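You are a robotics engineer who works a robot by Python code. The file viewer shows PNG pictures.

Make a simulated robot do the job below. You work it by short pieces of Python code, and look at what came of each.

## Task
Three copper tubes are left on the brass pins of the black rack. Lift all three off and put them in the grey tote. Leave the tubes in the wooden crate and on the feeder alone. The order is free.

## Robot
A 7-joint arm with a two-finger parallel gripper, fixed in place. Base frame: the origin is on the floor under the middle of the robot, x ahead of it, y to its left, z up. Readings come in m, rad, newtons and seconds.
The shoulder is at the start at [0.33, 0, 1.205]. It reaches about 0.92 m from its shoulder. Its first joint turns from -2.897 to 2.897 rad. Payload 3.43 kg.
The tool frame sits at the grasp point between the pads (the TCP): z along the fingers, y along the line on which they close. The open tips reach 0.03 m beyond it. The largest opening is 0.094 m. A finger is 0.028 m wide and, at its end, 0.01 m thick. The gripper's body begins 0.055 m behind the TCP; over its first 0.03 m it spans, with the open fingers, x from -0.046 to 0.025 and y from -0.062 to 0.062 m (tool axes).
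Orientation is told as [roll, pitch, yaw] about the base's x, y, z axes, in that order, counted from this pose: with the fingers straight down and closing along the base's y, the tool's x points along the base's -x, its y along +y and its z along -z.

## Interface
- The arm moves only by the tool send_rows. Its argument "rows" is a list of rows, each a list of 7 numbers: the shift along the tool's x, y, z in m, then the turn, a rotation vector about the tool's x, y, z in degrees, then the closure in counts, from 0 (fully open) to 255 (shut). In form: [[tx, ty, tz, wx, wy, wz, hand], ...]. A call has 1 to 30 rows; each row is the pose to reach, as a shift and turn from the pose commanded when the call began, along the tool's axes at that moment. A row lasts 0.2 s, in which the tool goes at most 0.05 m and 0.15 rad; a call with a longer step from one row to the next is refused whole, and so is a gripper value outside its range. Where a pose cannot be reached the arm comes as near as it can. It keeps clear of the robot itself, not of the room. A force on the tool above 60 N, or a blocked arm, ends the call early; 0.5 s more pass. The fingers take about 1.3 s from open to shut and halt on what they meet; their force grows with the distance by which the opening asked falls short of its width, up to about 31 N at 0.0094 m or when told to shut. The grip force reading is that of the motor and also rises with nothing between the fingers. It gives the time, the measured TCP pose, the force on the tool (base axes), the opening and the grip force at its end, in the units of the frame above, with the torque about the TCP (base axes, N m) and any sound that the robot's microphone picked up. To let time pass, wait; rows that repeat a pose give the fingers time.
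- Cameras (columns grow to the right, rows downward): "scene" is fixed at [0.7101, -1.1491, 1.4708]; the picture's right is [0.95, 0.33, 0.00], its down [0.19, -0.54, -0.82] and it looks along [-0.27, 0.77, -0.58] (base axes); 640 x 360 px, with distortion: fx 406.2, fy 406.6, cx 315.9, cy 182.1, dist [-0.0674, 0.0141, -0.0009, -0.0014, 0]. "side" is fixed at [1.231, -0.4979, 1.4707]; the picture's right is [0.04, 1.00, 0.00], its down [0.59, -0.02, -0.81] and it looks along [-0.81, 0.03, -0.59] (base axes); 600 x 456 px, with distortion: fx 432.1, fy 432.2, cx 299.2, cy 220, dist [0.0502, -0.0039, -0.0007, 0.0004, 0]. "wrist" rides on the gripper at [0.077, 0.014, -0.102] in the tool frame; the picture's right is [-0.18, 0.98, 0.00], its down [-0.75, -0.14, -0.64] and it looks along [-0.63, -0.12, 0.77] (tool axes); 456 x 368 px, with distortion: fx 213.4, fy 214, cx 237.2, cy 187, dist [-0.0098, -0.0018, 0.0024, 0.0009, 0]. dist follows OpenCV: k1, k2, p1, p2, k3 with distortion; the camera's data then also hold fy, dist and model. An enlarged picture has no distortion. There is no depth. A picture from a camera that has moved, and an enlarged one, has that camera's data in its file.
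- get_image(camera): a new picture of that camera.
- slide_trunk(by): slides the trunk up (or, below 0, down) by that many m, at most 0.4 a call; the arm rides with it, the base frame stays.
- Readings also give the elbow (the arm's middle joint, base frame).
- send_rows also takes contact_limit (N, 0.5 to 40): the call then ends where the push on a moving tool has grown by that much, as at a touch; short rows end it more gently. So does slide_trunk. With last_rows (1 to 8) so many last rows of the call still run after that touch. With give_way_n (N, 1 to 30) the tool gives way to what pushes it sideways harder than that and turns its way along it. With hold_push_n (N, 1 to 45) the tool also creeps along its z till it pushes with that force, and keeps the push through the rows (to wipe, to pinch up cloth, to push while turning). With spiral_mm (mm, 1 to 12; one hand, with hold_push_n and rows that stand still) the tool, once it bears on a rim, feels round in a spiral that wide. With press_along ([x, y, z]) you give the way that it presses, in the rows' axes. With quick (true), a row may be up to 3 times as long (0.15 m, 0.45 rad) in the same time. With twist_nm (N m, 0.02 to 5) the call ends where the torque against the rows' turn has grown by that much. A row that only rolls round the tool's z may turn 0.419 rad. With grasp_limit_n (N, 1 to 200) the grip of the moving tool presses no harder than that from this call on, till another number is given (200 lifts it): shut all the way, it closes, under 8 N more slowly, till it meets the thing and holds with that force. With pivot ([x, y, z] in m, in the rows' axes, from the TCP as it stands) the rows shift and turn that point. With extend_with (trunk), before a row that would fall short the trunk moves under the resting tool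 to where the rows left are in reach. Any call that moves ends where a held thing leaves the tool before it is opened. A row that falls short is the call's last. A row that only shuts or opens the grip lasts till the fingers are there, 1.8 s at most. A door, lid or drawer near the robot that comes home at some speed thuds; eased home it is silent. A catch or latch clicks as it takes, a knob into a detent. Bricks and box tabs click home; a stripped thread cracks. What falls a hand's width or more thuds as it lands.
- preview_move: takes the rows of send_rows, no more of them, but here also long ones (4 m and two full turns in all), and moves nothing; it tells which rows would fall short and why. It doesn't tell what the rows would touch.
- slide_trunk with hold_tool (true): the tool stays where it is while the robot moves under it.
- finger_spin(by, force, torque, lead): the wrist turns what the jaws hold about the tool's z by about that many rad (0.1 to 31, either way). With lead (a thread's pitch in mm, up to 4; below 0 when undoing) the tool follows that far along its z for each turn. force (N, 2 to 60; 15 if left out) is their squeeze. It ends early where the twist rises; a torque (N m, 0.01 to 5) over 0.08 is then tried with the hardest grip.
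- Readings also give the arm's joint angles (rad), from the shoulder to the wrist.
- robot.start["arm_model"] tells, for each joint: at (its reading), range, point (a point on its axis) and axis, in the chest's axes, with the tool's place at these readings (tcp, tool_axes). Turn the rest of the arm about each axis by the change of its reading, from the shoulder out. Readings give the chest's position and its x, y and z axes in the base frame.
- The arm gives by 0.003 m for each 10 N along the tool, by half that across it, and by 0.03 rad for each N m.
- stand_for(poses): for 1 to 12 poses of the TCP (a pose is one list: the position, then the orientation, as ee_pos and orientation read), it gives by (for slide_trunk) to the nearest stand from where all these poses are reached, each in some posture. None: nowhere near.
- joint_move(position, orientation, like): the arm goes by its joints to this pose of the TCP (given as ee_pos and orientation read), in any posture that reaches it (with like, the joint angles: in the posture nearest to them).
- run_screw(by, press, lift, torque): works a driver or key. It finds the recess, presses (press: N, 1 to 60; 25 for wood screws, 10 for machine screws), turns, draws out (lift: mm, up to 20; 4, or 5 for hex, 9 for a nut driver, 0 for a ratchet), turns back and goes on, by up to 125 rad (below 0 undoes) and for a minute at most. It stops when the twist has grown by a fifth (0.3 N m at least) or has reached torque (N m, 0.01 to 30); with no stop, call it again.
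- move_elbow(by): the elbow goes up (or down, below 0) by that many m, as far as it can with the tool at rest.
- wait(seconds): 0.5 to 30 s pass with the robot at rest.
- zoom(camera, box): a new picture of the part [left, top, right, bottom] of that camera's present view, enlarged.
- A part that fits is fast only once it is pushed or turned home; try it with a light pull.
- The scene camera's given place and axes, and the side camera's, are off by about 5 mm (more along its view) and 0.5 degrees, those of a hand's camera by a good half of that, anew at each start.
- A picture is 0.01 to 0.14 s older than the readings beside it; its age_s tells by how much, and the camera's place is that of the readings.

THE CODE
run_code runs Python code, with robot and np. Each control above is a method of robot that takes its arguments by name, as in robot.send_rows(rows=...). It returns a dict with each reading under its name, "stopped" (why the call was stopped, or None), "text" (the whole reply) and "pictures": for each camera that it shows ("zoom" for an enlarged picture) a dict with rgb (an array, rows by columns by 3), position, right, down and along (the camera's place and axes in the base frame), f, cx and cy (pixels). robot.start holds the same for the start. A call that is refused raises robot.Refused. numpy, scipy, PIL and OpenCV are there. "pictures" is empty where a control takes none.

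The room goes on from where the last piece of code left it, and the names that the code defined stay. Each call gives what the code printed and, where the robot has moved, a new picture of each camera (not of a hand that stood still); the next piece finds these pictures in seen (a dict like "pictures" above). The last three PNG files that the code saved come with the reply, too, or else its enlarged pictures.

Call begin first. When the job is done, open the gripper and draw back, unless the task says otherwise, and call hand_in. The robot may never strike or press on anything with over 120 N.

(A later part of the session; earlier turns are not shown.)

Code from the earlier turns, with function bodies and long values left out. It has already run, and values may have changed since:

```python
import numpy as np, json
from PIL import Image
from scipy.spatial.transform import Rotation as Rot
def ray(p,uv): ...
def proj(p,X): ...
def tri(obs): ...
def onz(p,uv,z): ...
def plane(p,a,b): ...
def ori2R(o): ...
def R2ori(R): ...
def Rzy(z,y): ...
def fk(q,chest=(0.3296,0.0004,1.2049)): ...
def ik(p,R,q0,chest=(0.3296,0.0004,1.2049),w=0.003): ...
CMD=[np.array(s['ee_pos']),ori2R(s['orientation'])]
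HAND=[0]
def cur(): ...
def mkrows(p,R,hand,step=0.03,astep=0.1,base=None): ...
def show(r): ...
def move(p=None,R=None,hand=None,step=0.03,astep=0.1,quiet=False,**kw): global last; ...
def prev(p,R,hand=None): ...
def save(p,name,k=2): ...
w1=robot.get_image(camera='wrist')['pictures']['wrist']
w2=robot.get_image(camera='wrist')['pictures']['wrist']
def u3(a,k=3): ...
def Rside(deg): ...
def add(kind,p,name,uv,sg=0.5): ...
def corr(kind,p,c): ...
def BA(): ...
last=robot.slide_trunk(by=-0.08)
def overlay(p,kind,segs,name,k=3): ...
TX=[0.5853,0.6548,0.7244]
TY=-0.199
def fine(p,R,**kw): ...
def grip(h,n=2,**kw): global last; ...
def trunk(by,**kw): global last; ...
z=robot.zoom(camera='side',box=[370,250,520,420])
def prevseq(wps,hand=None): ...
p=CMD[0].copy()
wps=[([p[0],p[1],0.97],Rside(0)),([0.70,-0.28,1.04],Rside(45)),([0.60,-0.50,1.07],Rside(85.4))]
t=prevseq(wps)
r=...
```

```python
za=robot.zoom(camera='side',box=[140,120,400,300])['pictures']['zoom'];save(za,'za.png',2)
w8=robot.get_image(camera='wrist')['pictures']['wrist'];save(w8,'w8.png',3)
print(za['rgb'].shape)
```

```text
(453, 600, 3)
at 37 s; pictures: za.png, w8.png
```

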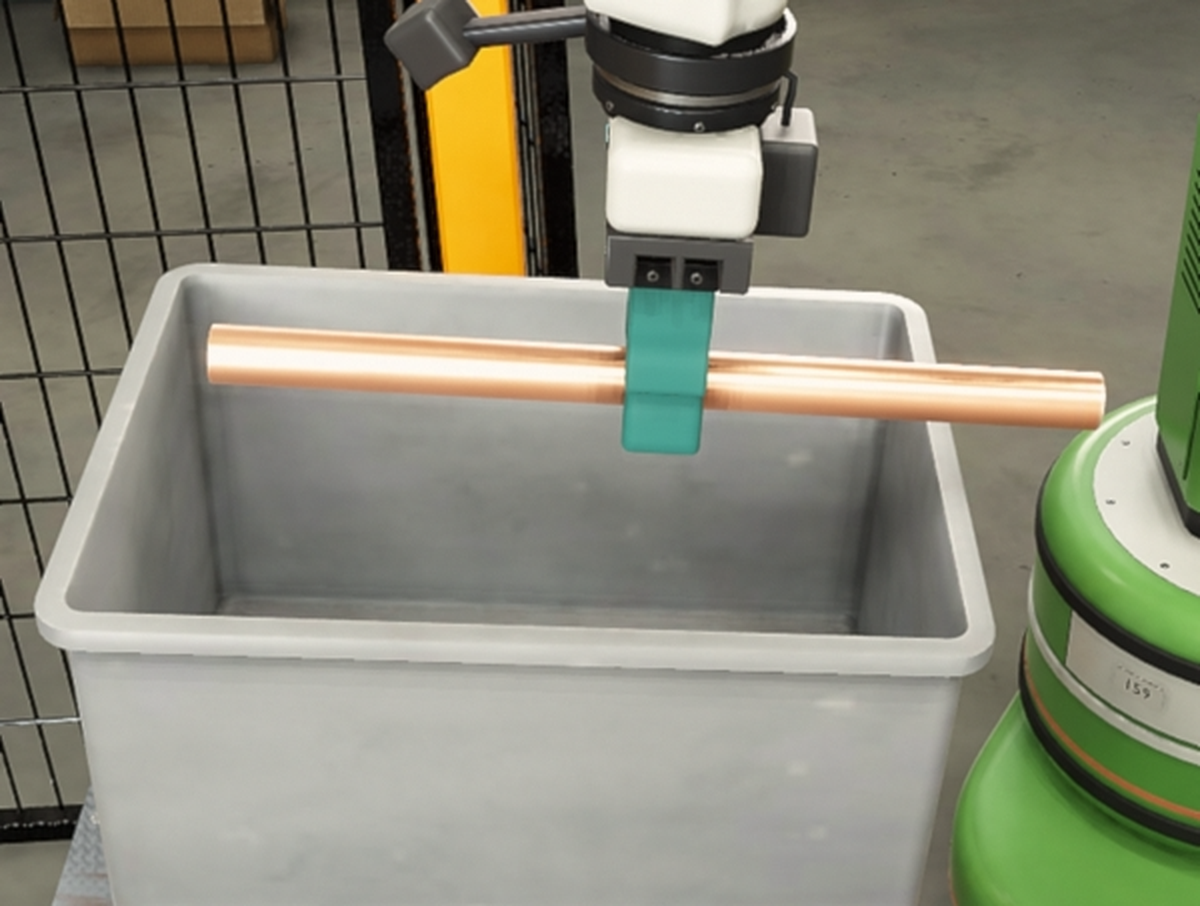

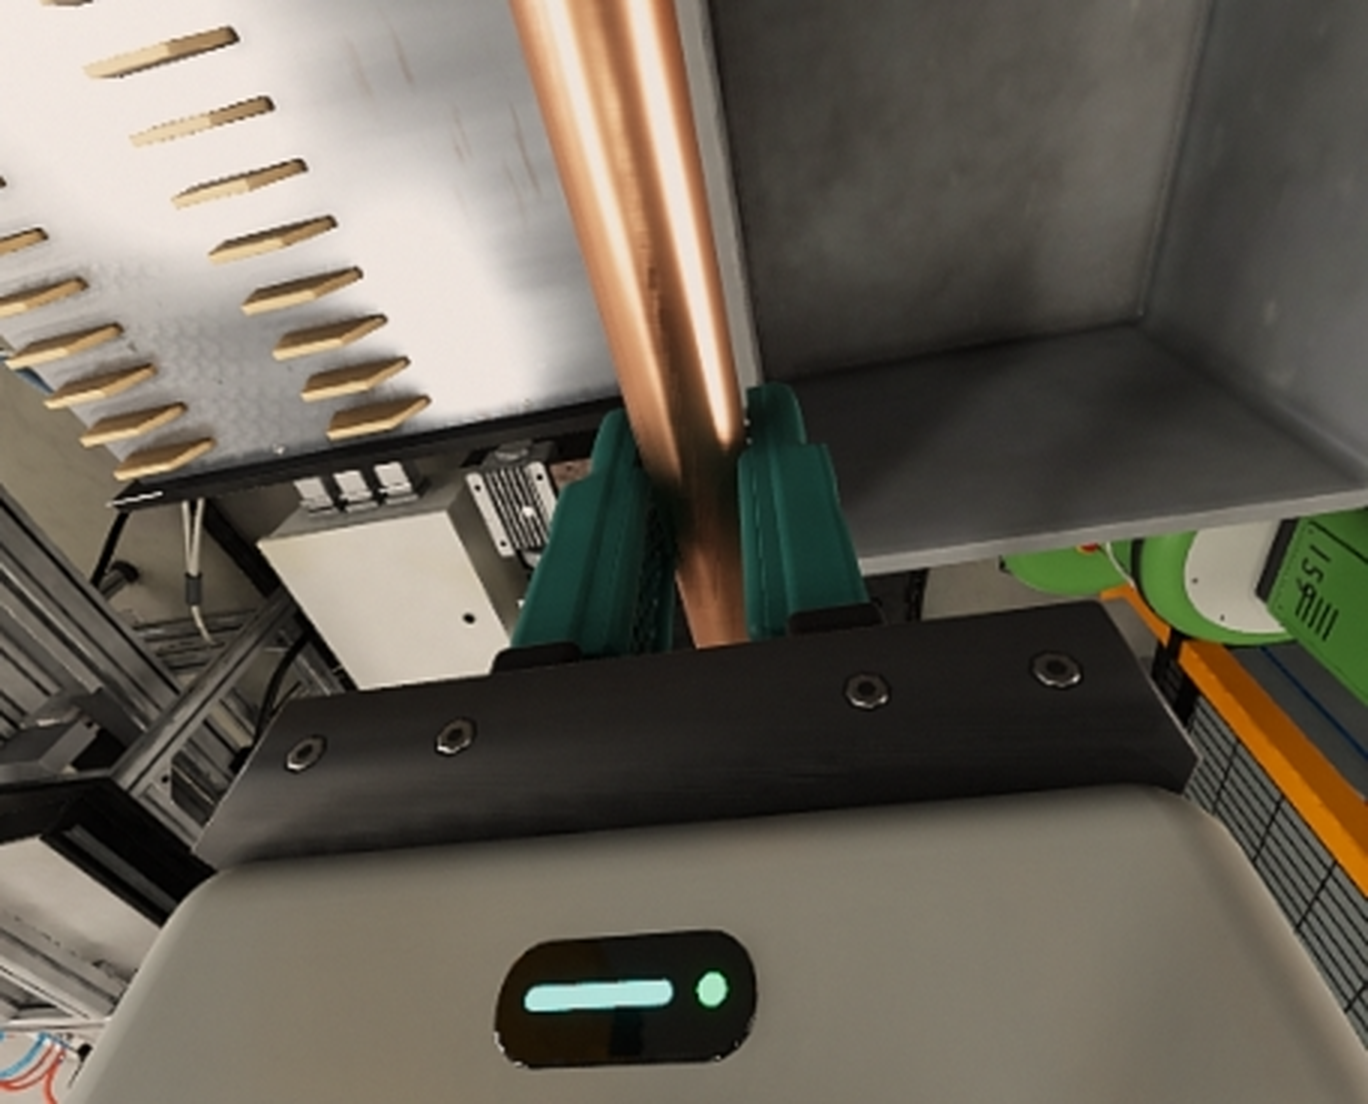

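```python
def onx(p,uv,x):
    o,d=ray(p,uv);return o+d*(x-o[0])/d[0]
add('side',za,'fA',u3((221,597),2),1.5);add('side',za,'fB',u3((857,612),2),3)
add('wrist',w8,'fB',u3((1143,318)),1);add('wrist',w8,'key',u3((469,618)))
add('side',za,'rA',u3((183,277),2),2);add('wrist',w1,'rA',u3((337,333)),1)
add('side',za,'rB',u3((901,307),2),2);add('wrist',w1,'rB',u3((1063,199)),1)
add('side',za,'rC',u3((964,634),2),2);add('wrist',w2,'rC',u3((1098,440)),1)
CC,XX=BA();print(CC)
for k in ('fA','fB','rA','rB','rC','t0','t1','t2'):print(k,XX[k])
zq=corr('side',za,CC['side']);pm,Rm=cur()
for uv in ((208,354),(1104,400),(667,378)):
    X=onx(zq,u3(uv,2),pm[0]);print(X,Rm.T@(X-pm))
print('fC',onz(corr('wrist',w1,CC['wrist']),u3((556,652)),XX['fA'][2]))
print('rD',onz(zq,u3((68,607),2),XX['rA'][2]))
```

```text
rms 0.46754064292535064 []
{'wrist': array([-0.004 ,  0.0004, -0.0047,  0.0024,  0.0017,  0.0002]), 'side': array([-0.0025, -0.0043, -0.0063, -0.0014,  0.0022,  0.0086]), 'scene': array([-0.003 ,  0.0121,  0.0041,  0.0028,  0.0004, -0.0054])}
fA [ 0.3191 -0.7606  0.7346]
fB [ 0.3176 -0.3967  0.7118]
rA [ 0.3158 -0.7498  0.9435]
rB [ 0.3151 -0.3793  0.9177]
rC [ 0.586  -0.3788  0.9216]
t0 [ 0.5854 -0.1995  0.77  ]
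t1 [ 0.655  -0.1991  0.7696]
t2 [ 0.7245 -0.1989  0.7696]
[ 0.6002 -0.6678  1.0742] [ 0.1666 -0.001   0.0126]
[ 0.6002 -0.3369  1.0473] [-0.1654  0.0009  0.0109]
[ 0.6002 -0.5011  1.0605] [-0.0006 -0.      0.0119]
fC [ 0.5835 -0.7616  0.7346]
rD [ 0.5833 -0.7473  0.9435]
at 37 s; pictures: none, as the robot has not moved
```

```python
Rp=Rside(86)
def totep(x,z): return [x,-0.578+(z-0.725)*0.07,z]
print(prevseq([(totep(0.41,1.05),Rp),(totep(0.41,0.755),Rp)]))
move(totep(0.41,1.05),Rp,step=0.025)
fine(totep(0.41,0.99),Rp,step=0.02)
move(totep(0.41,0.87),Rp,step=0.02,contact_limit=5)
za=robot.zoom(camera='side',box=[140,120,400,300])['pictures']['zoom'];save(za,'za.png',2)
zb=robot.zoom(camera='scene',box=[150,110,400,320])['pictures']['zoom'];save(zb,'zb.png',2)
```

```text
every row is in reach
{'stopped': None, 't': 38.8, 'ee_pos': [0.4098, -0.553, 1.0518], 'orientation': [0.001, 0.08, 1.568], 'ft_force': [-0.7, 1.1, -2.3], 'wrist_torque': [-0.02, 0.01, 0.0], 'width': 0.0216, 'finger_force': 30.9, 'joint angles': [0.651, 1.356, 1.466, 1.822, 1.815, 1.67, -0.867], 'elbow': [0.5949, -0.2495, 1.2083], 'chest position': [0.3302, -0.002, 1.2838]}
{'stopped': None, 't': 40.1, 'ee_pos': [0.4095, -0.5609, 0.9907], 'orientation': [-0.001, 0.067, 1.565], 'ft_force': [-0.3, 0.1, -1.8], 'wrist_torque': [0.01, 0.02, 0.0], 'width': 0.0216, 'finger_force': 30.9, 'joint angles': [0.675, 1.29, 1.557, 1.744, 1.897, 1.59, -0.829], 'elbow': [0.5839, -0.2515, 1.1827], 'chest position': [0.3301, -0.002, 1.2838]}
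{'stopped': None, 't': 45.5, 'ee_pos': [0.4101, -0.566, 0.8704], 'orientation': [-0.001, 0.067, 1.565], 'ft_force': [0.5, 0.4, -1.7], 'wrist_torque': [-0.01, 0.0, -0.03], 'width': 0.0216, 'finger_force': 31.0, 'joint angles': [0.712, 1.148, 1.698, 1.559, 2.042, 1.401, -0.756], 'elbow': [0.5601, -0.2477, 1.1265], 'chest position': [0.3301, -0.0021, 1.2838]}
at 45 s; pictures: scene, wrist, side, za.png, zb.png
```

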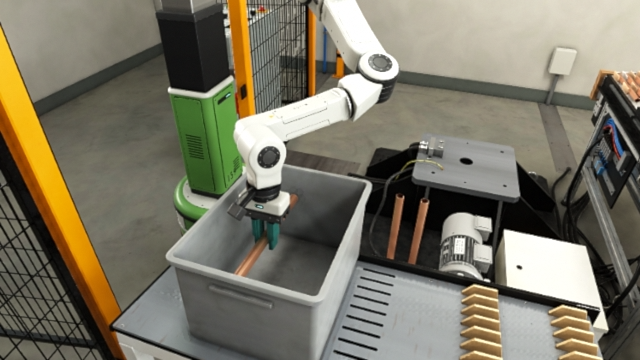

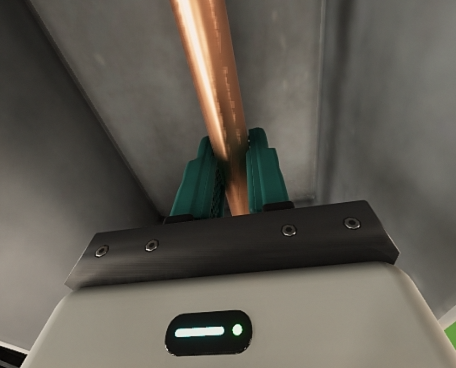

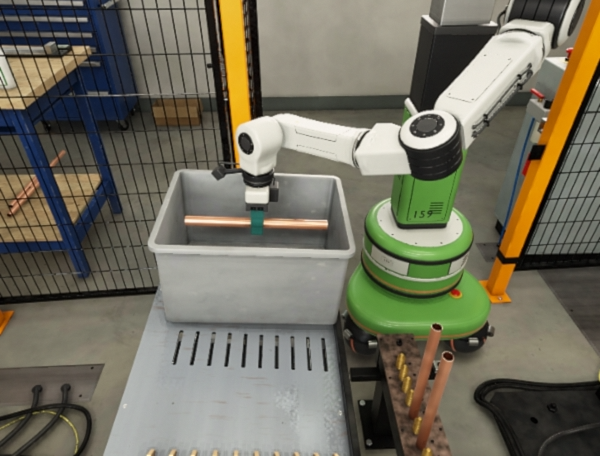

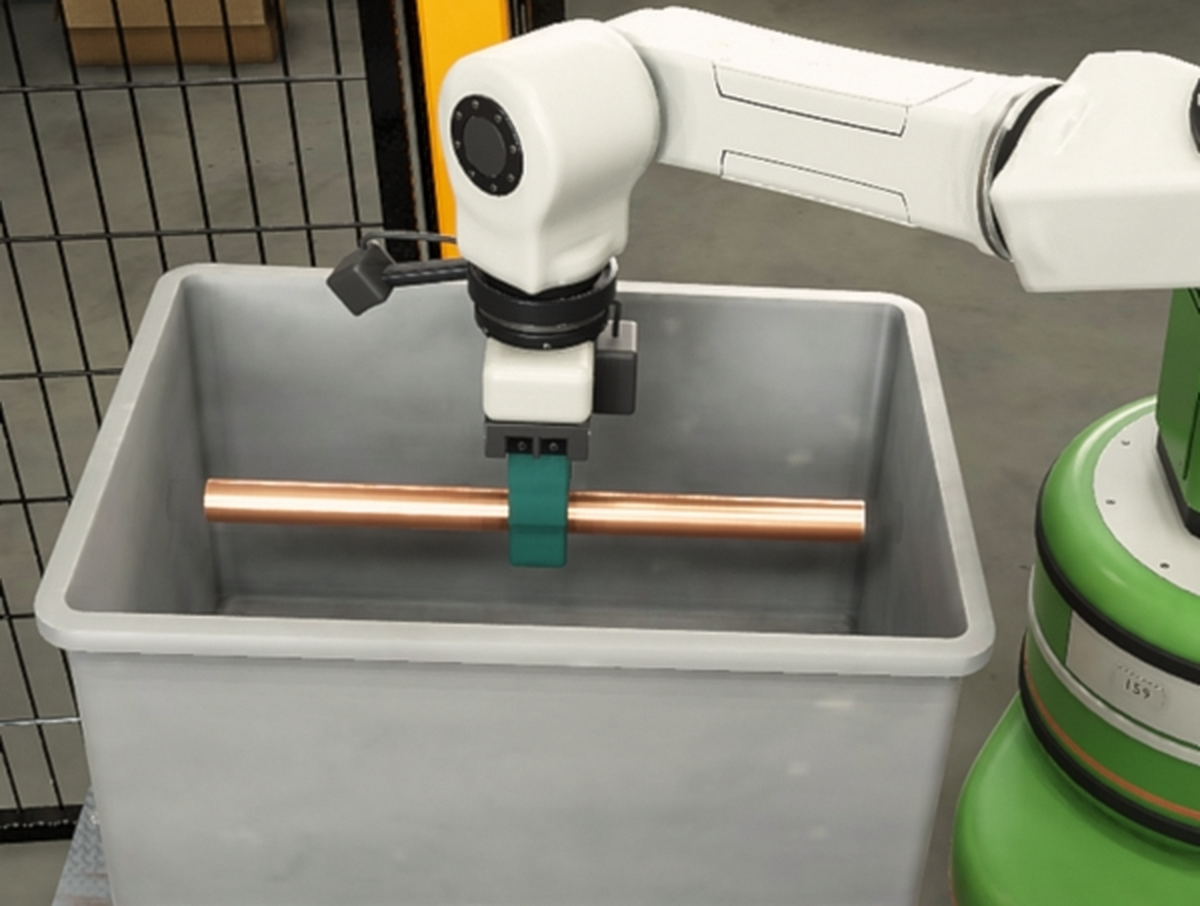

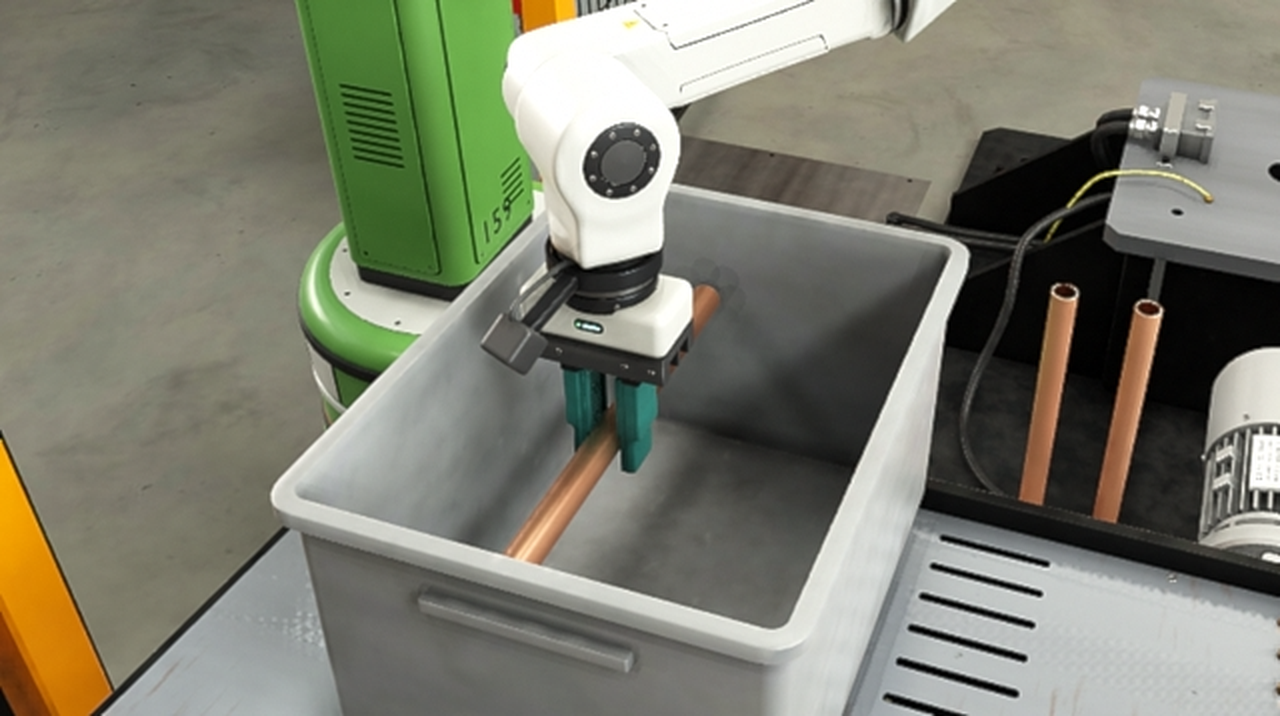

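```python
r=move(totep(0.405,0.785),Rp,step=0.015,contact_limit=5)
if not r['stopped']:
    r=move(totep(0.405,0.748),Rp,step=0.003,contact_limit=3)
za=robot.zoom(camera='side',box=[150,100,450,320])['pictures']['zoom'];save(za,'za.png',2)
zb=robot.zoom(camera='scene',box=[150,80,420,320])['pictures']['zoom'];save(zb,'zb.png',2)
```

```text
{'stopped': None, 't': 49.4, 'ee_pos': [0.4051, -0.5727, 0.7852], 'orientation': [-0.001, 0.067, 1.565], 'ft_force': [0.2, -0.3, -2.0], 'wrist_torque': [-0.02, -0.01, 0.0], 'width': 0.0216, 'finger_force': 31.0, 'joint angles': [0.798, 1.045, 1.745, 1.337, 2.105, 1.255, -0.686], 'elbow': [0.5239, -0.2514, 1.0906], 'chest position': [0.3302, -0.001, 1.2811]}
OFF/STOP 0.0022401116043625374 0.006459017637180422 t: 52.9
ee_pos: [0.4054, -0.5743, 0.7473]
orientation: [-0.001, 0.067, 1.565]
ft_force: [-0.2, 0.2, -2.5]
wrist_torque: [0.01, 0.01, -0.01]
width: 0.0216
finger_force: 30.5
joint angles: [0.853, 1.005, 1.756, 1.21, 2.108, 1.178, -0.644]
elbow: [0.5066, -0.2572, 1.0761]
joints allow a turn about the tool's z of: [3.665, -2.618]
trunk travel left (down, up): [-0.477, 0.133]
chest position: [0.3302, -0.001, 1.281]
chest axes: [[1.0, 0.0, -0.0002], [0.0, 1.0, 0.0001], [0.0002, -0.0001, 1.0]]
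stopped in row 13: the force on the tool changed by as much as was asked; the commanded pose now lies on the row's line, as far along as the tool got
at 53 s; pictures: scene, wrist, side, za.png, zb.png
```

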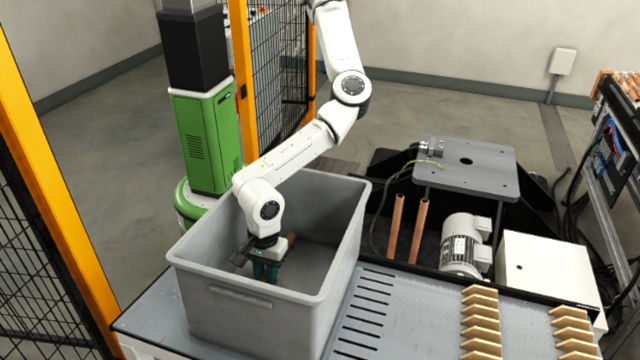

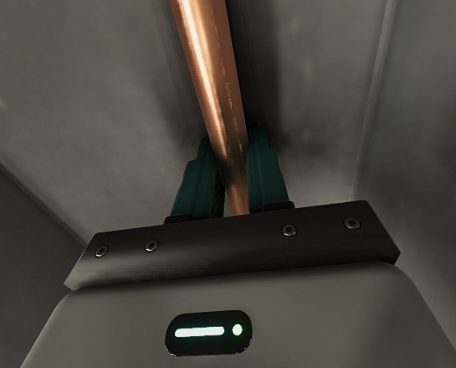

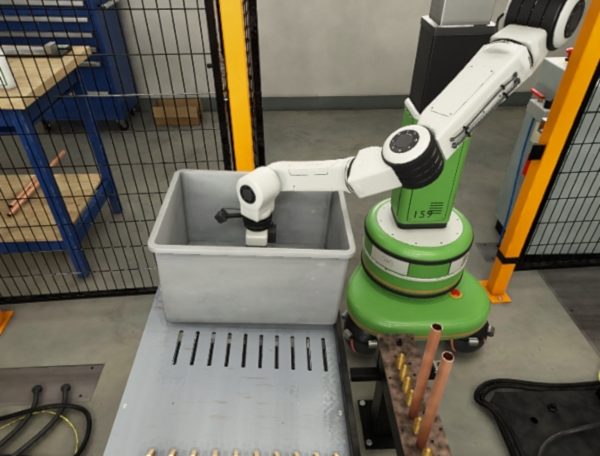

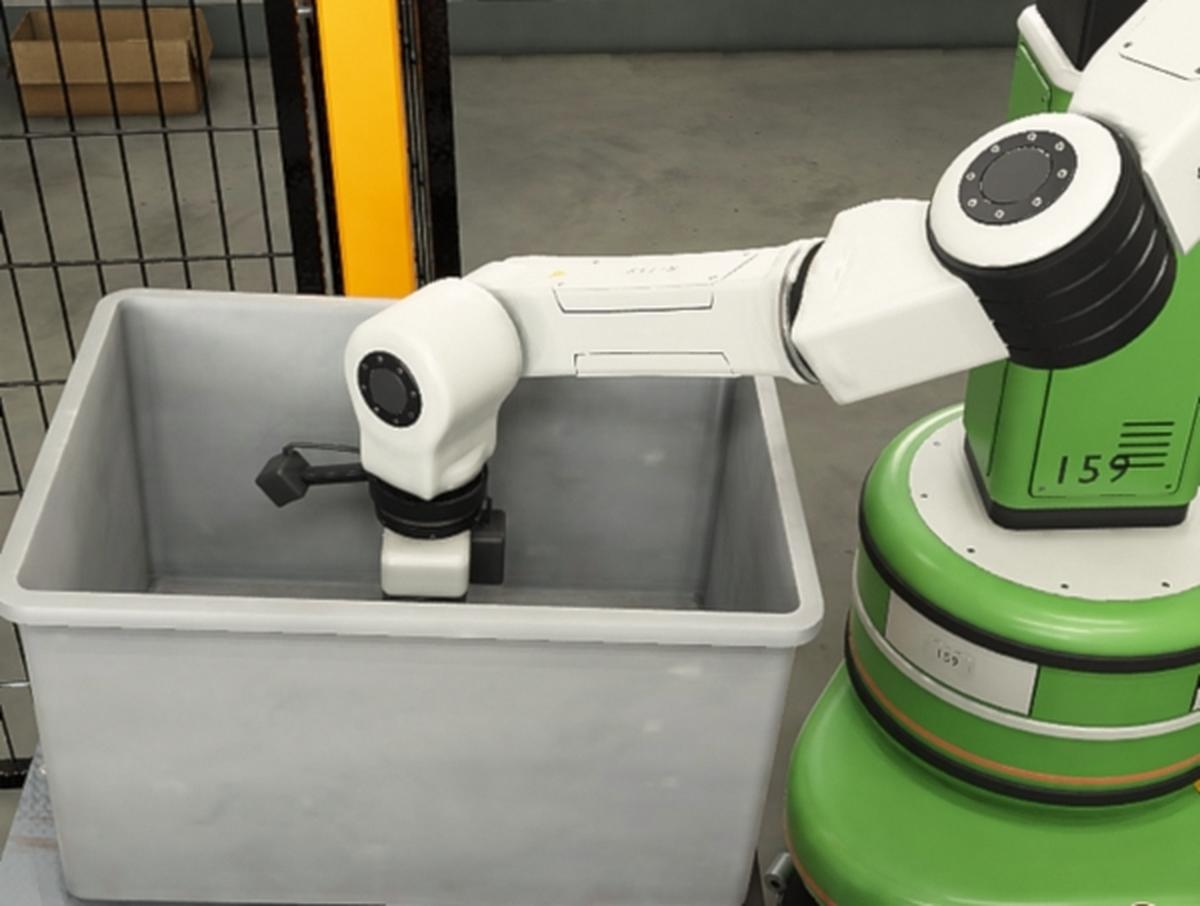

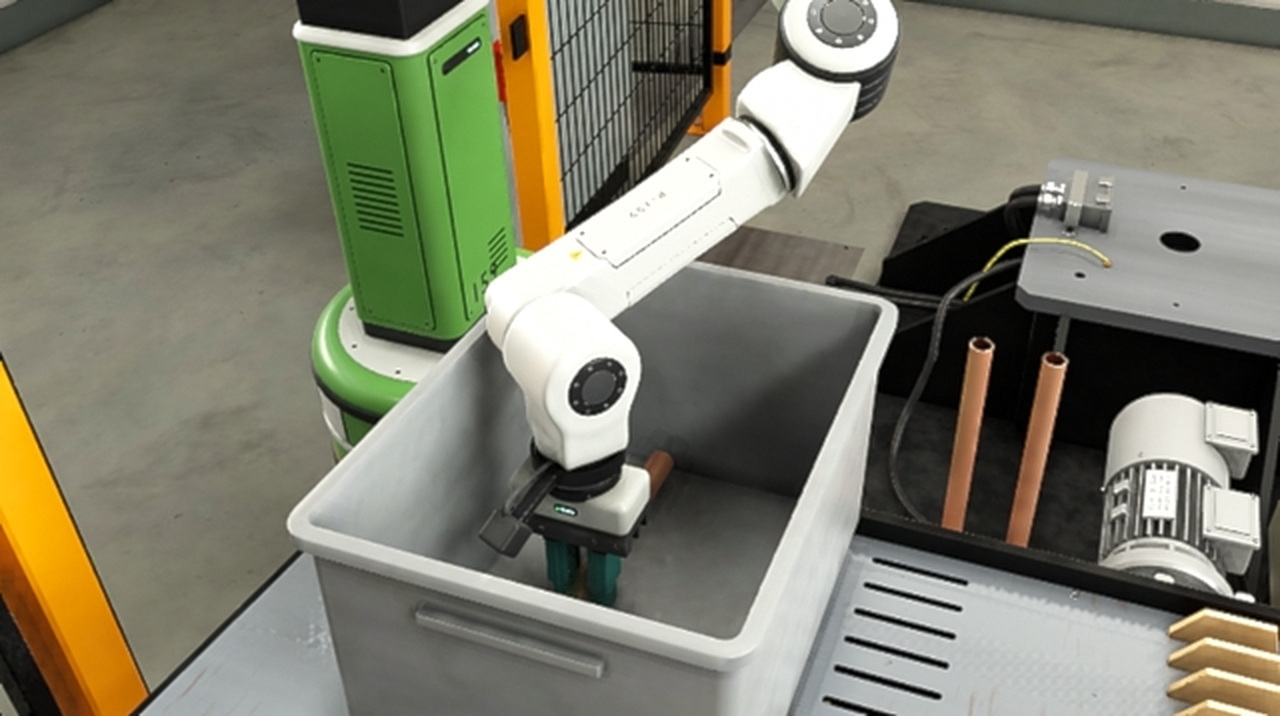

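```python
print(robot.wait(seconds=0.6)['ft_force'])
p=CMD[0].copy()
r=move(p+[0,0,-0.005],CMD[1],step=0.001,contact_limit=4)
```

```text
[0.1, -0.5, -1.2]
OFF/STOP 0.005104899607240081 0.0 t: 54.8
ee_pos: [0.4055, -0.5745, 0.7474]
orientation: [-0.001, 0.067, 1.565]
ft_force: [-0.6, -0.3, -1.4]
wrist_torque: [-0.02, -0.01, 0.03]
width: 0.0216
finger_force: 30.9
joint angles: [0.853, 1.005, 1.756, 1.21, 2.108, 1.178, -0.642]
elbow: [0.508, -0.2579, 1.078]
joints allow a turn about the tool's z of: [3.665, -2.618]
trunk travel left (down, up): [-0.477, 0.133]
chest position: [0.3302, -0.001, 1.281]
chest axes: [[1.0, 0.0, -0.0002], [0.0, 1.0, 0.0001], [0.0002, -0.0001, 1.0]]
stopped in row 4: the force on the tool changed by as much as was asked; the commanded pose now lies on the row's line, as far along as the tool got
at 55 s; pictures: scene, wrist, side
```

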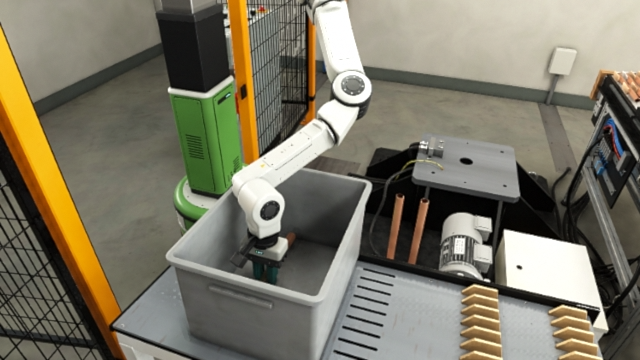

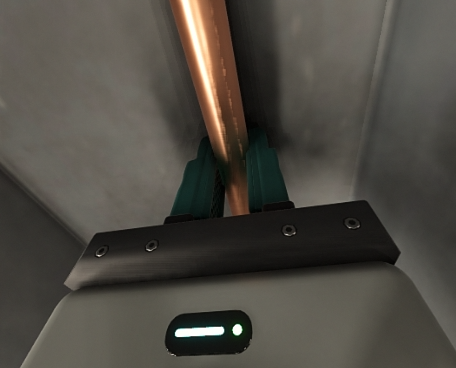

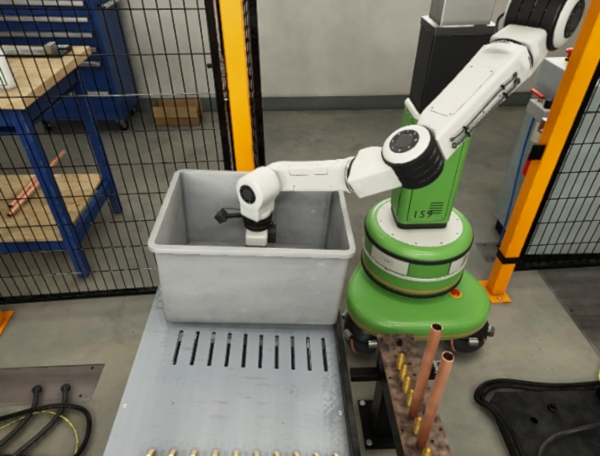

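```python
move(CMD[0]+[0,0,0.0015],CMD[1],quiet=True)
r=grip(172,5);print(r['text'])
move(totep(0.405,0.79),Rp,step=0.01)
move(totep(0.43,1.02),Rp,step=0.03)
zb=robot.zoom(camera='scene',box=[150,110,400,320])['pictures']['zoom'];save(zb,'zb.png',2)
```

```text
{'stopped': None, 't': 57.0, 'ee_pos': [0.4051, -0.5754, 0.75], 'orientation': [-0.001, 0.067, 1.565], 'ft_force': [0.2, -0.2, -0.2], 'wrist_torque': [-0.01, 0.0, -0.01], 'width': 0.0306, 'finger_force': 0.0, 'joint angles': [0.852, 1.007, 1.754, 1.213, 2.107, 1.182, -0.644], 'elbow': [0.5067, -0.2586, 1.0789], 'chest position': [0.3302, -0.0009, 1.2811]}
t: 57.0
ee_pos: [0.4051, -0.5754, 0.75]
orientation: [-0.001, 0.067, 1.565]
ft_force: [0.2, -0.2, -0.2]
mean force: [0.02, 0.02, -0.25]
wrist_torque: [-0.01, 0.0, -0.01]
width: 0.0306
finger_force: 0.0
joint angles: [0.852, 1.007, 1.754, 1.213, 2.107, 1.182, -0.644]
elbow: [0.5067, -0.2586, 1.0789]
joints allow a turn about the tool's z of: [3.665, -2.618]
trunk travel left (down, up): [-0.477, 0.133]
chest position: [0.3302, -0.0009, 1.2811]
chest axes: [[1.0, 0.0, -0.0001], [0.0, 1.0, 0.0001], [0.0001, -0.0001, 1.0]]
{'stopped': None, 't': 58.4, 'ee_pos': [0.4043, -0.5751, 0.7926], 'orientation': [-0.002, 0.065, 1.576], 'ft_force': [-0.3, -0.2, -0.3], 'wrist_torque': [0.03, 0.01, 0.02], 'width': 0.0306, 'finger_force': 0.1, 'joint angles': [0.799, 1.054, 1.74, 1.344, 2.1, 1.265, -0.698], 'elbow': [0.5216, -0.2544, 1.0909], 'chest position': [0.3302, -0.0009, 1.2811]}
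{'stopped': None, 't': 60.4, 'ee_pos': [0.428, -0.5565, 1.0199], 'orientation': [-0.002, 0.065, 1.574], 'ft_force': [0.1, -0.5, -0.5], 'wrist_torque': [-0.02, -0.01, -0.03], 'width': 0.0306, 'finger_force': 0.0, 'joint angles': [0.635, 1.346, 1.527, 1.77, 1.836, 1.613, -0.822], 'elbow': [0.6018, -0.2434, 1.2006], 'chest position': [0.3302, -0.0009, 1.281]}
at 60 s; pictures: scene, wrist, side, zb.png
```

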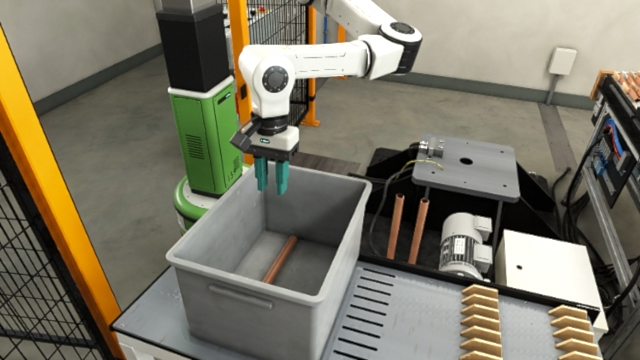

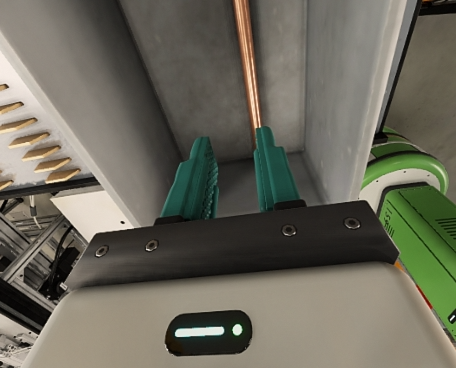

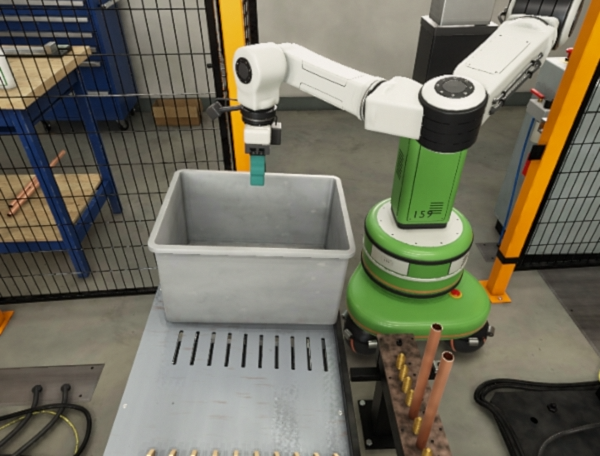

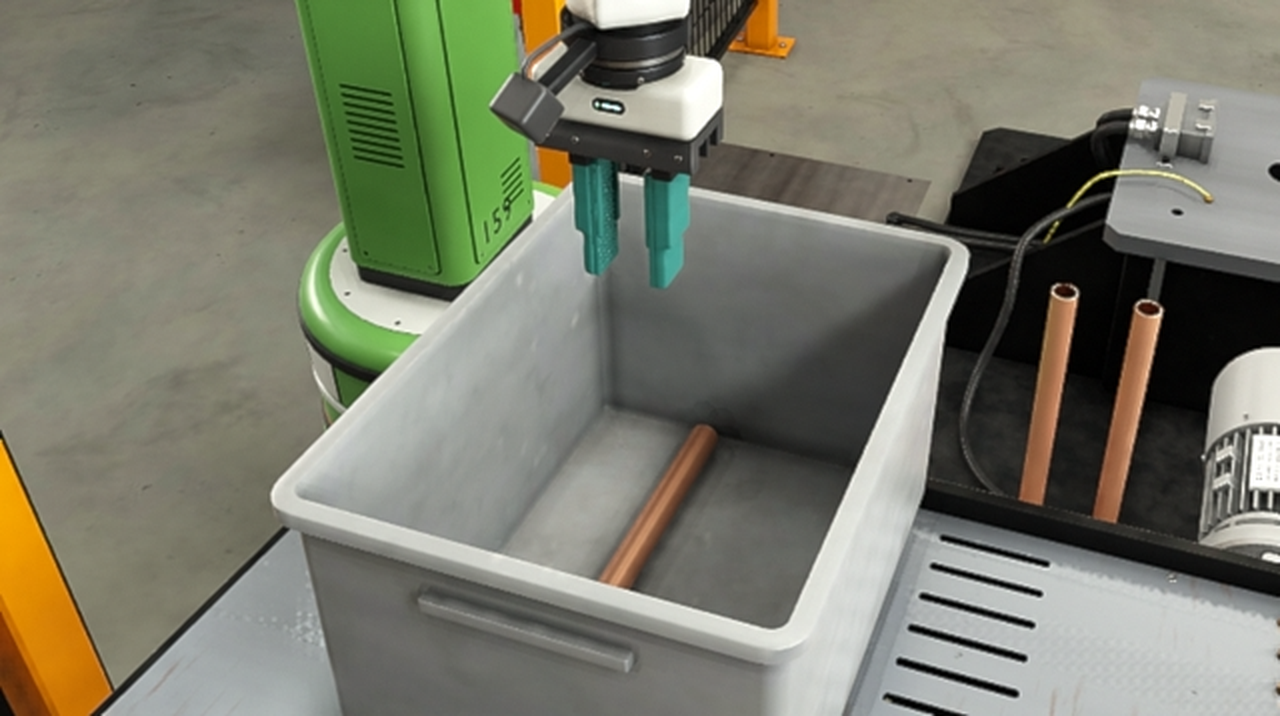

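```python
def goback(x):
    wps=[([0.58,-0.50,1.07],Rside(86)),([0.70,-0.26,1.04],Rside(45)),([x,-0.12,0.90],Rside(0))]
    t=prevseq(wps,115);print(t)
    if not t.startswith('every'):return False
    for p_,R_ in wps:
        r=move(p_,R_,hand=115,step=0.03,astep=0.09)
        if r['stopped']:return False
    trunk(1.12-last['chest position'][2])
    t=prevseq([([x,-0.135,0.606],Rside(0)),([x,-0.19,0.606],Rside(0))]);print(t)
    if not t.startswith('every'):return False
    move([x,-0.135,0.606],Rside(0),step=0.02)
    return True
goback(TX[1])
w=robot.get_image(camera='wrist')['pictures']['wrist'];overlay(w,'wrist',[((x,TY,0.442),(x,TY,0.72)) for x in TX[1:]],'w.png',2)
```

```text
every row is in reach
{'stopped': None, 't': 62.1, 'ee_pos': [0.5808, -0.4996, 1.0724], 'orientation': [0.004, 0.068, 1.573], 'ft_force': [0.0, 0.1, 0.2], 'wrist_torque': [0.07, 0.01, -0.02], 'width': 0.0516, 'finger_force': 0.2, 'joint angles': [0.337, 1.41, 1.438, 1.808, 1.731, 1.676, -0.55], 'elbow': [0.6646, -0.1562, 1.2267], 'chest position': [0.3299, -0.0007, 1.2799]}
{'stopped': None, 't': 64.6, 'ee_pos': [0.6983, -0.2583, 1.0425], 'orientation': [0.002, 0.785, 1.574], 'ft_force': [0.8, 0.0, 1.2], 'wrist_torque': [0.03, 0.02, 0.01], 'width': 0.0516, 'finger_force': 0.0, 'joint angles': [-0.773, 1.002, 1.583, 2.361, 1.951, 1.175, 0.063], 'elbow': [0.5788, 0.1909, 1.0807], 'chest position': [0.3306, -0.0015, 1.2834]}
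{'stopped': None, 't': 66.9, 'ee_pos': [0.6517, -0.1206, 0.9039], 'orientation': [1.877, 1.569, -2.831], 'ft_force': [-0.4, -0.2, 0.4], 'wrist_torque': [0.0, -0.02, -0.01], 'width': 0.0516, 'finger_force': 0.1, 'joint angles': [-1.677, 0.644, 1.998, 1.96, 1.025, 1.11, 1.487], 'elbow': [0.3424, 0.2156, 0.9739], 'chest position': [0.3297, 0.0004, 1.2805]}
{'stopped': None, 't': 69.4, 'ee_pos': [0.6525, -0.118, 0.7427], 'orientation': [1.274, 1.567, 2.848], 'ft_force': [0.6, 0.0, 0.6], 'wrist_torque': [0.03, -0.01, 0.01], 'width': 0.0516, 'finger_force': 0.0, 'joint angles': [-1.682, 0.635, 1.995, 1.953, 1.035, 1.122, 1.484], 'elbow': [0.3401, 0.2104, 0.8172], 'chest position': [0.3305, -0.0005, 1.1216]}
every row is in reach
{'stopped': None, 't': 71.1, 'ee_pos': [0.6548, -0.1368, 0.6061], 'orientation': [-1.755, 1.564, -0.186], 'ft_force': [-1.4, -0.2, 0.4], 'wrist_torque': [0.0, -0.03, -0.02], 'width': 0.0516, 'finger_force': 0.0, 'joint angles': [-1.553, 0.435, 1.922, 1.468, 1.079, 1.285, 1.826], 'elbow': [0.3692, 0.1467, 0.7827], 'chest position': [0.3312, 0.0005, 1.1221]}
at 71 s; pictures: scene, wrist, side, w.png
```

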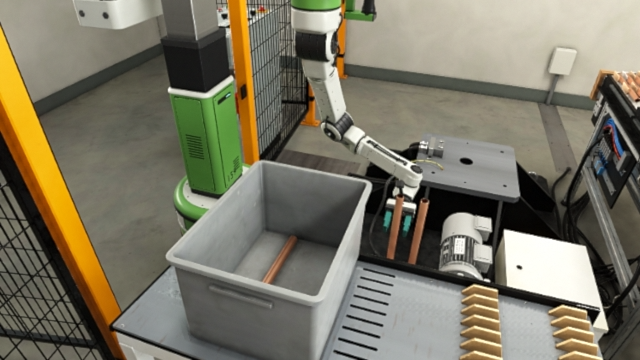

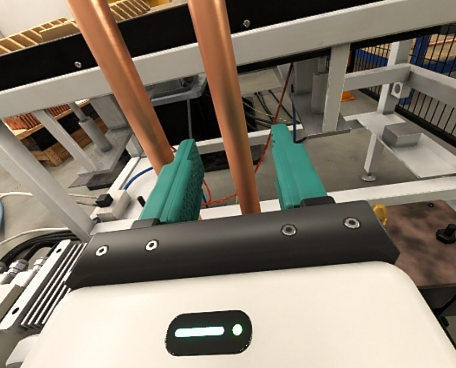

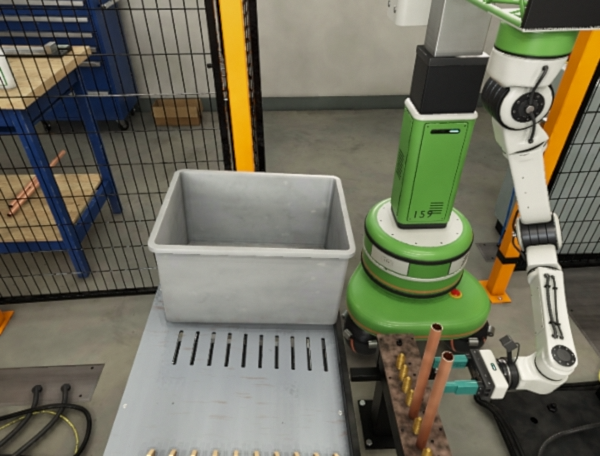

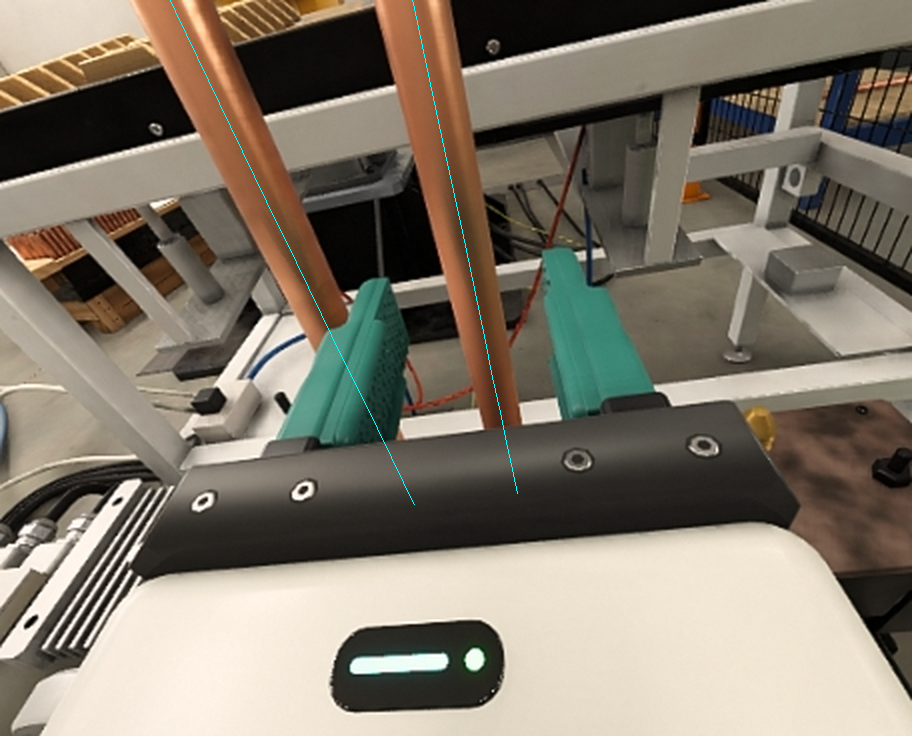

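```python
def pick(x):
    r=move([x,-0.189,0.606],Rside(0),step=0.01,contact_limit=6)
    if r['stopped']:return False
    pm,_=cur()
    if abs(pm[0]-x)>0.002 or abs(pm[1]+0.189)>0.0025:
        move(CMD[0]+np.array([x-pm[0],-0.189-pm[1],0]),CMD[1],step=0.002)
    grip(180);r=grip(255,4)
    if not 0.019<r['width']<0.024 or np.linalg.norm(r['ft_force'])>8:return False
    r=trunk(0.03,contact_limit=12)
    if r['stopped']:print(r['text']);return False
    r=trunk(0.07,contact_limit=12)
    if r['stopped']:print(r['text']);return False
    return True
print(pick(TX[1]))
z=robot.zoom(camera='side',box=[380,270,530,456]);Image.fromarray(z['pictures']['zoom']['rgb']).save('z1.png')
```

```text
{'stopped': None, 't': 73.7, 'ee_pos': [0.6571, -0.1892, 0.6067], 'orientation': [-1.226, 1.568, 0.346], 'ft_force': [-0.6, -0.3, 0.3], 'wrist_torque': [-0.01, 0.0, 0.03], 'width': 0.0516, 'finger_force': 0.1, 'joint angles': [-1.492, 0.384, 1.939, 1.491, 1.121, 1.187, 1.803], 'elbow': [0.3739, 0.1239, 0.7739], 'chest position': [0.3313, 0.0005, 1.122]}
{'stopped': None, 't': 74.4, 'ee_pos': [0.6537, -0.1899, 0.6069], 'orientation': [-1.207, 1.566, 0.366], 'ft_force': [0.0, -0.7, -0.6], 'wrist_torque': [0.01, 0.0, 0.0], 'width': 0.0516, 'finger_force': 0.1, 'joint angles': [-1.501, 0.389, 1.953, 1.497, 1.117, 1.182, 1.803], 'elbow': [0.3731, 0.1245, 0.7755], 'chest position': [0.3312, 0.0005, 1.122]}
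{'stopped': None, 't': 75.6, 'ee_pos': [0.6538, -0.19, 0.6066], 'orientation': [-1.212, 1.568, 0.357], 'ft_force': [0.1, -0.1, -0.1], 'wrist_torque': [0.03, -0.03, 0.01], 'width': 0.0277, 'finger_force': 0.0, 'joint angles': [-1.501, 0.389, 1.951, 1.496, 1.117, 1.182, 1.803], 'elbow': [0.3731, 0.1245, 0.7755], 'chest position': [0.3313, 0.0005, 1.122]}
{'stopped': None, 't': 77.2, 'ee_pos': [0.6549, -0.1894, 0.6061], 'orientation': [-1.226, 1.564, 0.344], 'ft_force': [0.9, -0.6, -0.5], 'wrist_torque': [0.01, -0.09, 0.0], 'width': 0.0216, 'finger_force': 30.9, 'joint angles': [-1.499, 0.387, 1.95, 1.494, 1.117, 1.183, 1.805], 'elbow': [0.3731, 0.1245, 0.7755], 'chest position': [0.3313, 0.0005, 1.122]}
{'stopped': None, 't': 79.7, 'ee_pos': [0.6537, -0.1896, 0.636], 'orientation': [-1.04, 1.564, 0.529], 'ft_force': [1.1, 0.8, -2.2], 'wrist_torque': [0.04, -0.07, -0.01], 'width': 0.0216, 'finger_force': 30.9, 'joint angles': [-1.513, 0.38, 1.953, 1.497, 1.131, 1.19, 1.798], 'elbow': [0.3719, 0.1204, 0.8009], 'chest position': [0.3312, -0.0006, 1.1511]}
{'stopped': None, 't': 84.5, 'ee_pos': [0.653, -0.1892, 0.7051], 'orientation': [1.367, 1.573, 2.939], 'ft_force': [-0.2, -0.4, -1.8], 'wrist_torque': [-0.01, 0.02, 0.03], 'width': 0.0216, 'finger_force': 31.3, 'joint angles': [-1.51, 0.38, 1.951, 1.496, 1.126, 1.19, 1.796], 'elbow': [0.3722, 0.1232, 0.87], 'chest position': [0.331, -0.0001, 1.2205]}
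True
at 85 s; pictures: scene, wrist, side, z1.png
```

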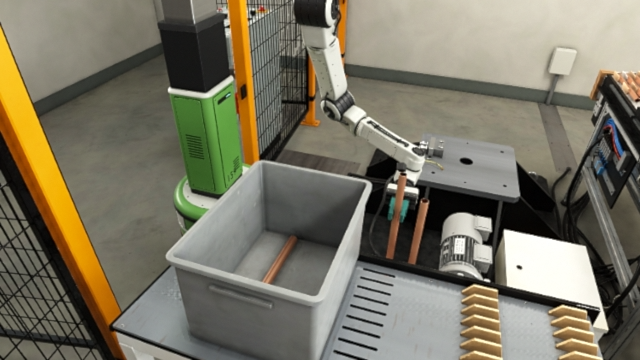

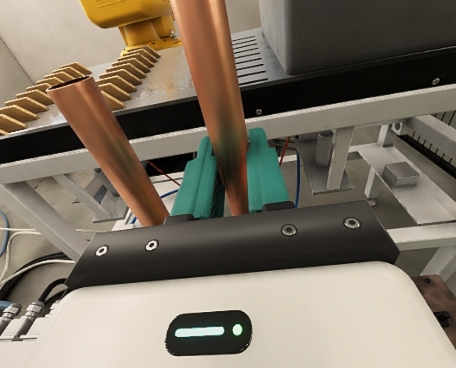

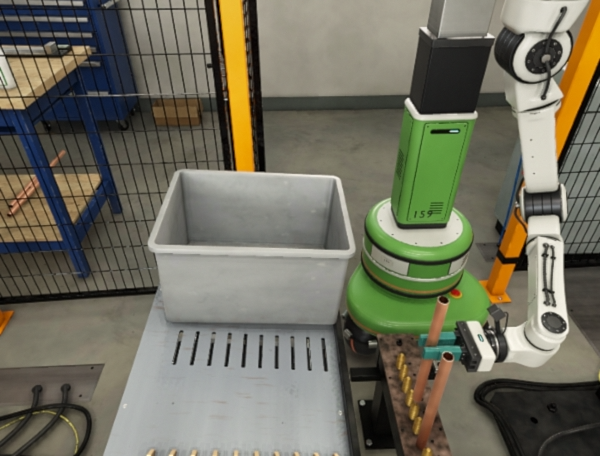

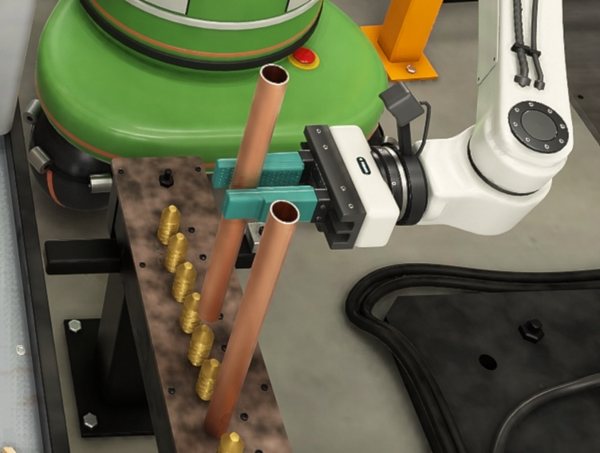

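```python
def carry(xp):
    trunk(1.28-last['chest position'][2])
    p=CMD[0].copy()
    wps=[([p[0],p[1],0.97],Rside(0)),([0.70,-0.28,1.04],Rside(45)),([0.60,-0.50,1.07],Rp),(totep(xp,1.04),Rp)]
    t=prevseq(wps);print(t)
    if not t.startswith('every'):return False
    for p_,R_ in wps:
        r=move(p_,R_,step=0.025,astep=0.07)
        if r['stopped']:return False
    return True
print(carry(0.452))
za=robot.zoom(camera='side',box=[140,120,400,300])['pictures']['zoom'];save(za,'za.png',2)
w=robot.get_image(camera='wrist')['pictures']['wrist'];overlay(w,'wrist',[((0.405,-0.745,0.74),(0.405,-0.41,0.717))],'w.png',2)
```

```text
{'stopped': None, 't': 85.8, 'ee_pos': [0.6544, -0.1889, 0.7658], 'orientation': [1.509, 1.57, 3.078], 'ft_force': [-0.4, -1.1, -2.0], 'wrist_torque': [0.03, 0.0, 0.0], 'width': 0.0216, 'finger_force': 31.5, 'joint angles': [-1.511, 0.38, 1.953, 1.496, 1.126, 1.189, 1.796], 'elbow': [0.3734, 0.1251, 0.9326], 'chest position': [0.3313, 0.0, 1.2799]}
every row is in reach
{'stopped': None, 't': 88.1, 'ee_pos': [0.6536, -0.1891, 0.9689], 'orientation': [1.648, 1.57, -3.063], 'ft_force': [0.0, -0.4, -2.3], 'wrist_torque': [0.0, 0.01, 0.0], 'width': 0.0216, 'finger_force': 31.1, 'joint angles': [-1.56, 0.635, 1.991, 2.182, 1.192, 0.904, 1.227], 'elbow': [0.3633, 0.206, 0.9752], 'chest position': [0.331, 0.001, 1.2807]}
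{'stopped': None, 't': 91.0, 'ee_pos': [0.7, -0.2803, 1.0406], 'orientation': [-0.001, 0.786, 1.572], 'ft_force': [0.1, 0.2, -1.9], 'wrist_torque': [-0.01, -0.02, 0.02], 'width': 0.0216, 'finger_force': 31.4, 'joint angles': [-0.703, 1.012, 1.587, 2.33, 1.991, 1.148, 0.021], 'elbow': [0.5937, 0.1745, 1.0834], 'chest position': [0.3311, 0.0007, 1.2801]}
{'stopped': None, 't': 93.7, 'ee_pos': [0.6003, -0.4992, 1.0707], 'orientation': [-0.004, 0.073, 1.572], 'ft_force': [-0.4, -0.7, -1.7], 'wrist_torque': [-0.01, 0.02, 0.02], 'width': 0.0216, 'finger_force': 30.8, 'joint angles': [0.319, 1.422, 1.452, 1.777, 1.731, 1.656, -0.506], 'elbow': [0.6701, -0.1498, 1.2317], 'chest position': [0.3298, 0.0007, 1.2797]}
{'stopped': None, 't': 95.4, 'ee_pos': [0.4508, -0.5576, 1.0409], 'orientation': [-0.008, 0.07, 1.572], 'ft_force': [0.6, -0.5, -2.7], 'wrist_torque': [-0.03, 0.03, 0.01], 'width': 0.0216, 'finger_force': 31.1, 'joint angles': [0.611, 1.379, 1.499, 1.759, 1.801, 1.628, -0.782], 'elbow': [0.6071, -0.2405, 1.2124], 'chest position': [0.3302, 0.0002, 1.2816]}
True
at 95 s; pictures: scene, wrist, side, za.png, w.png
```

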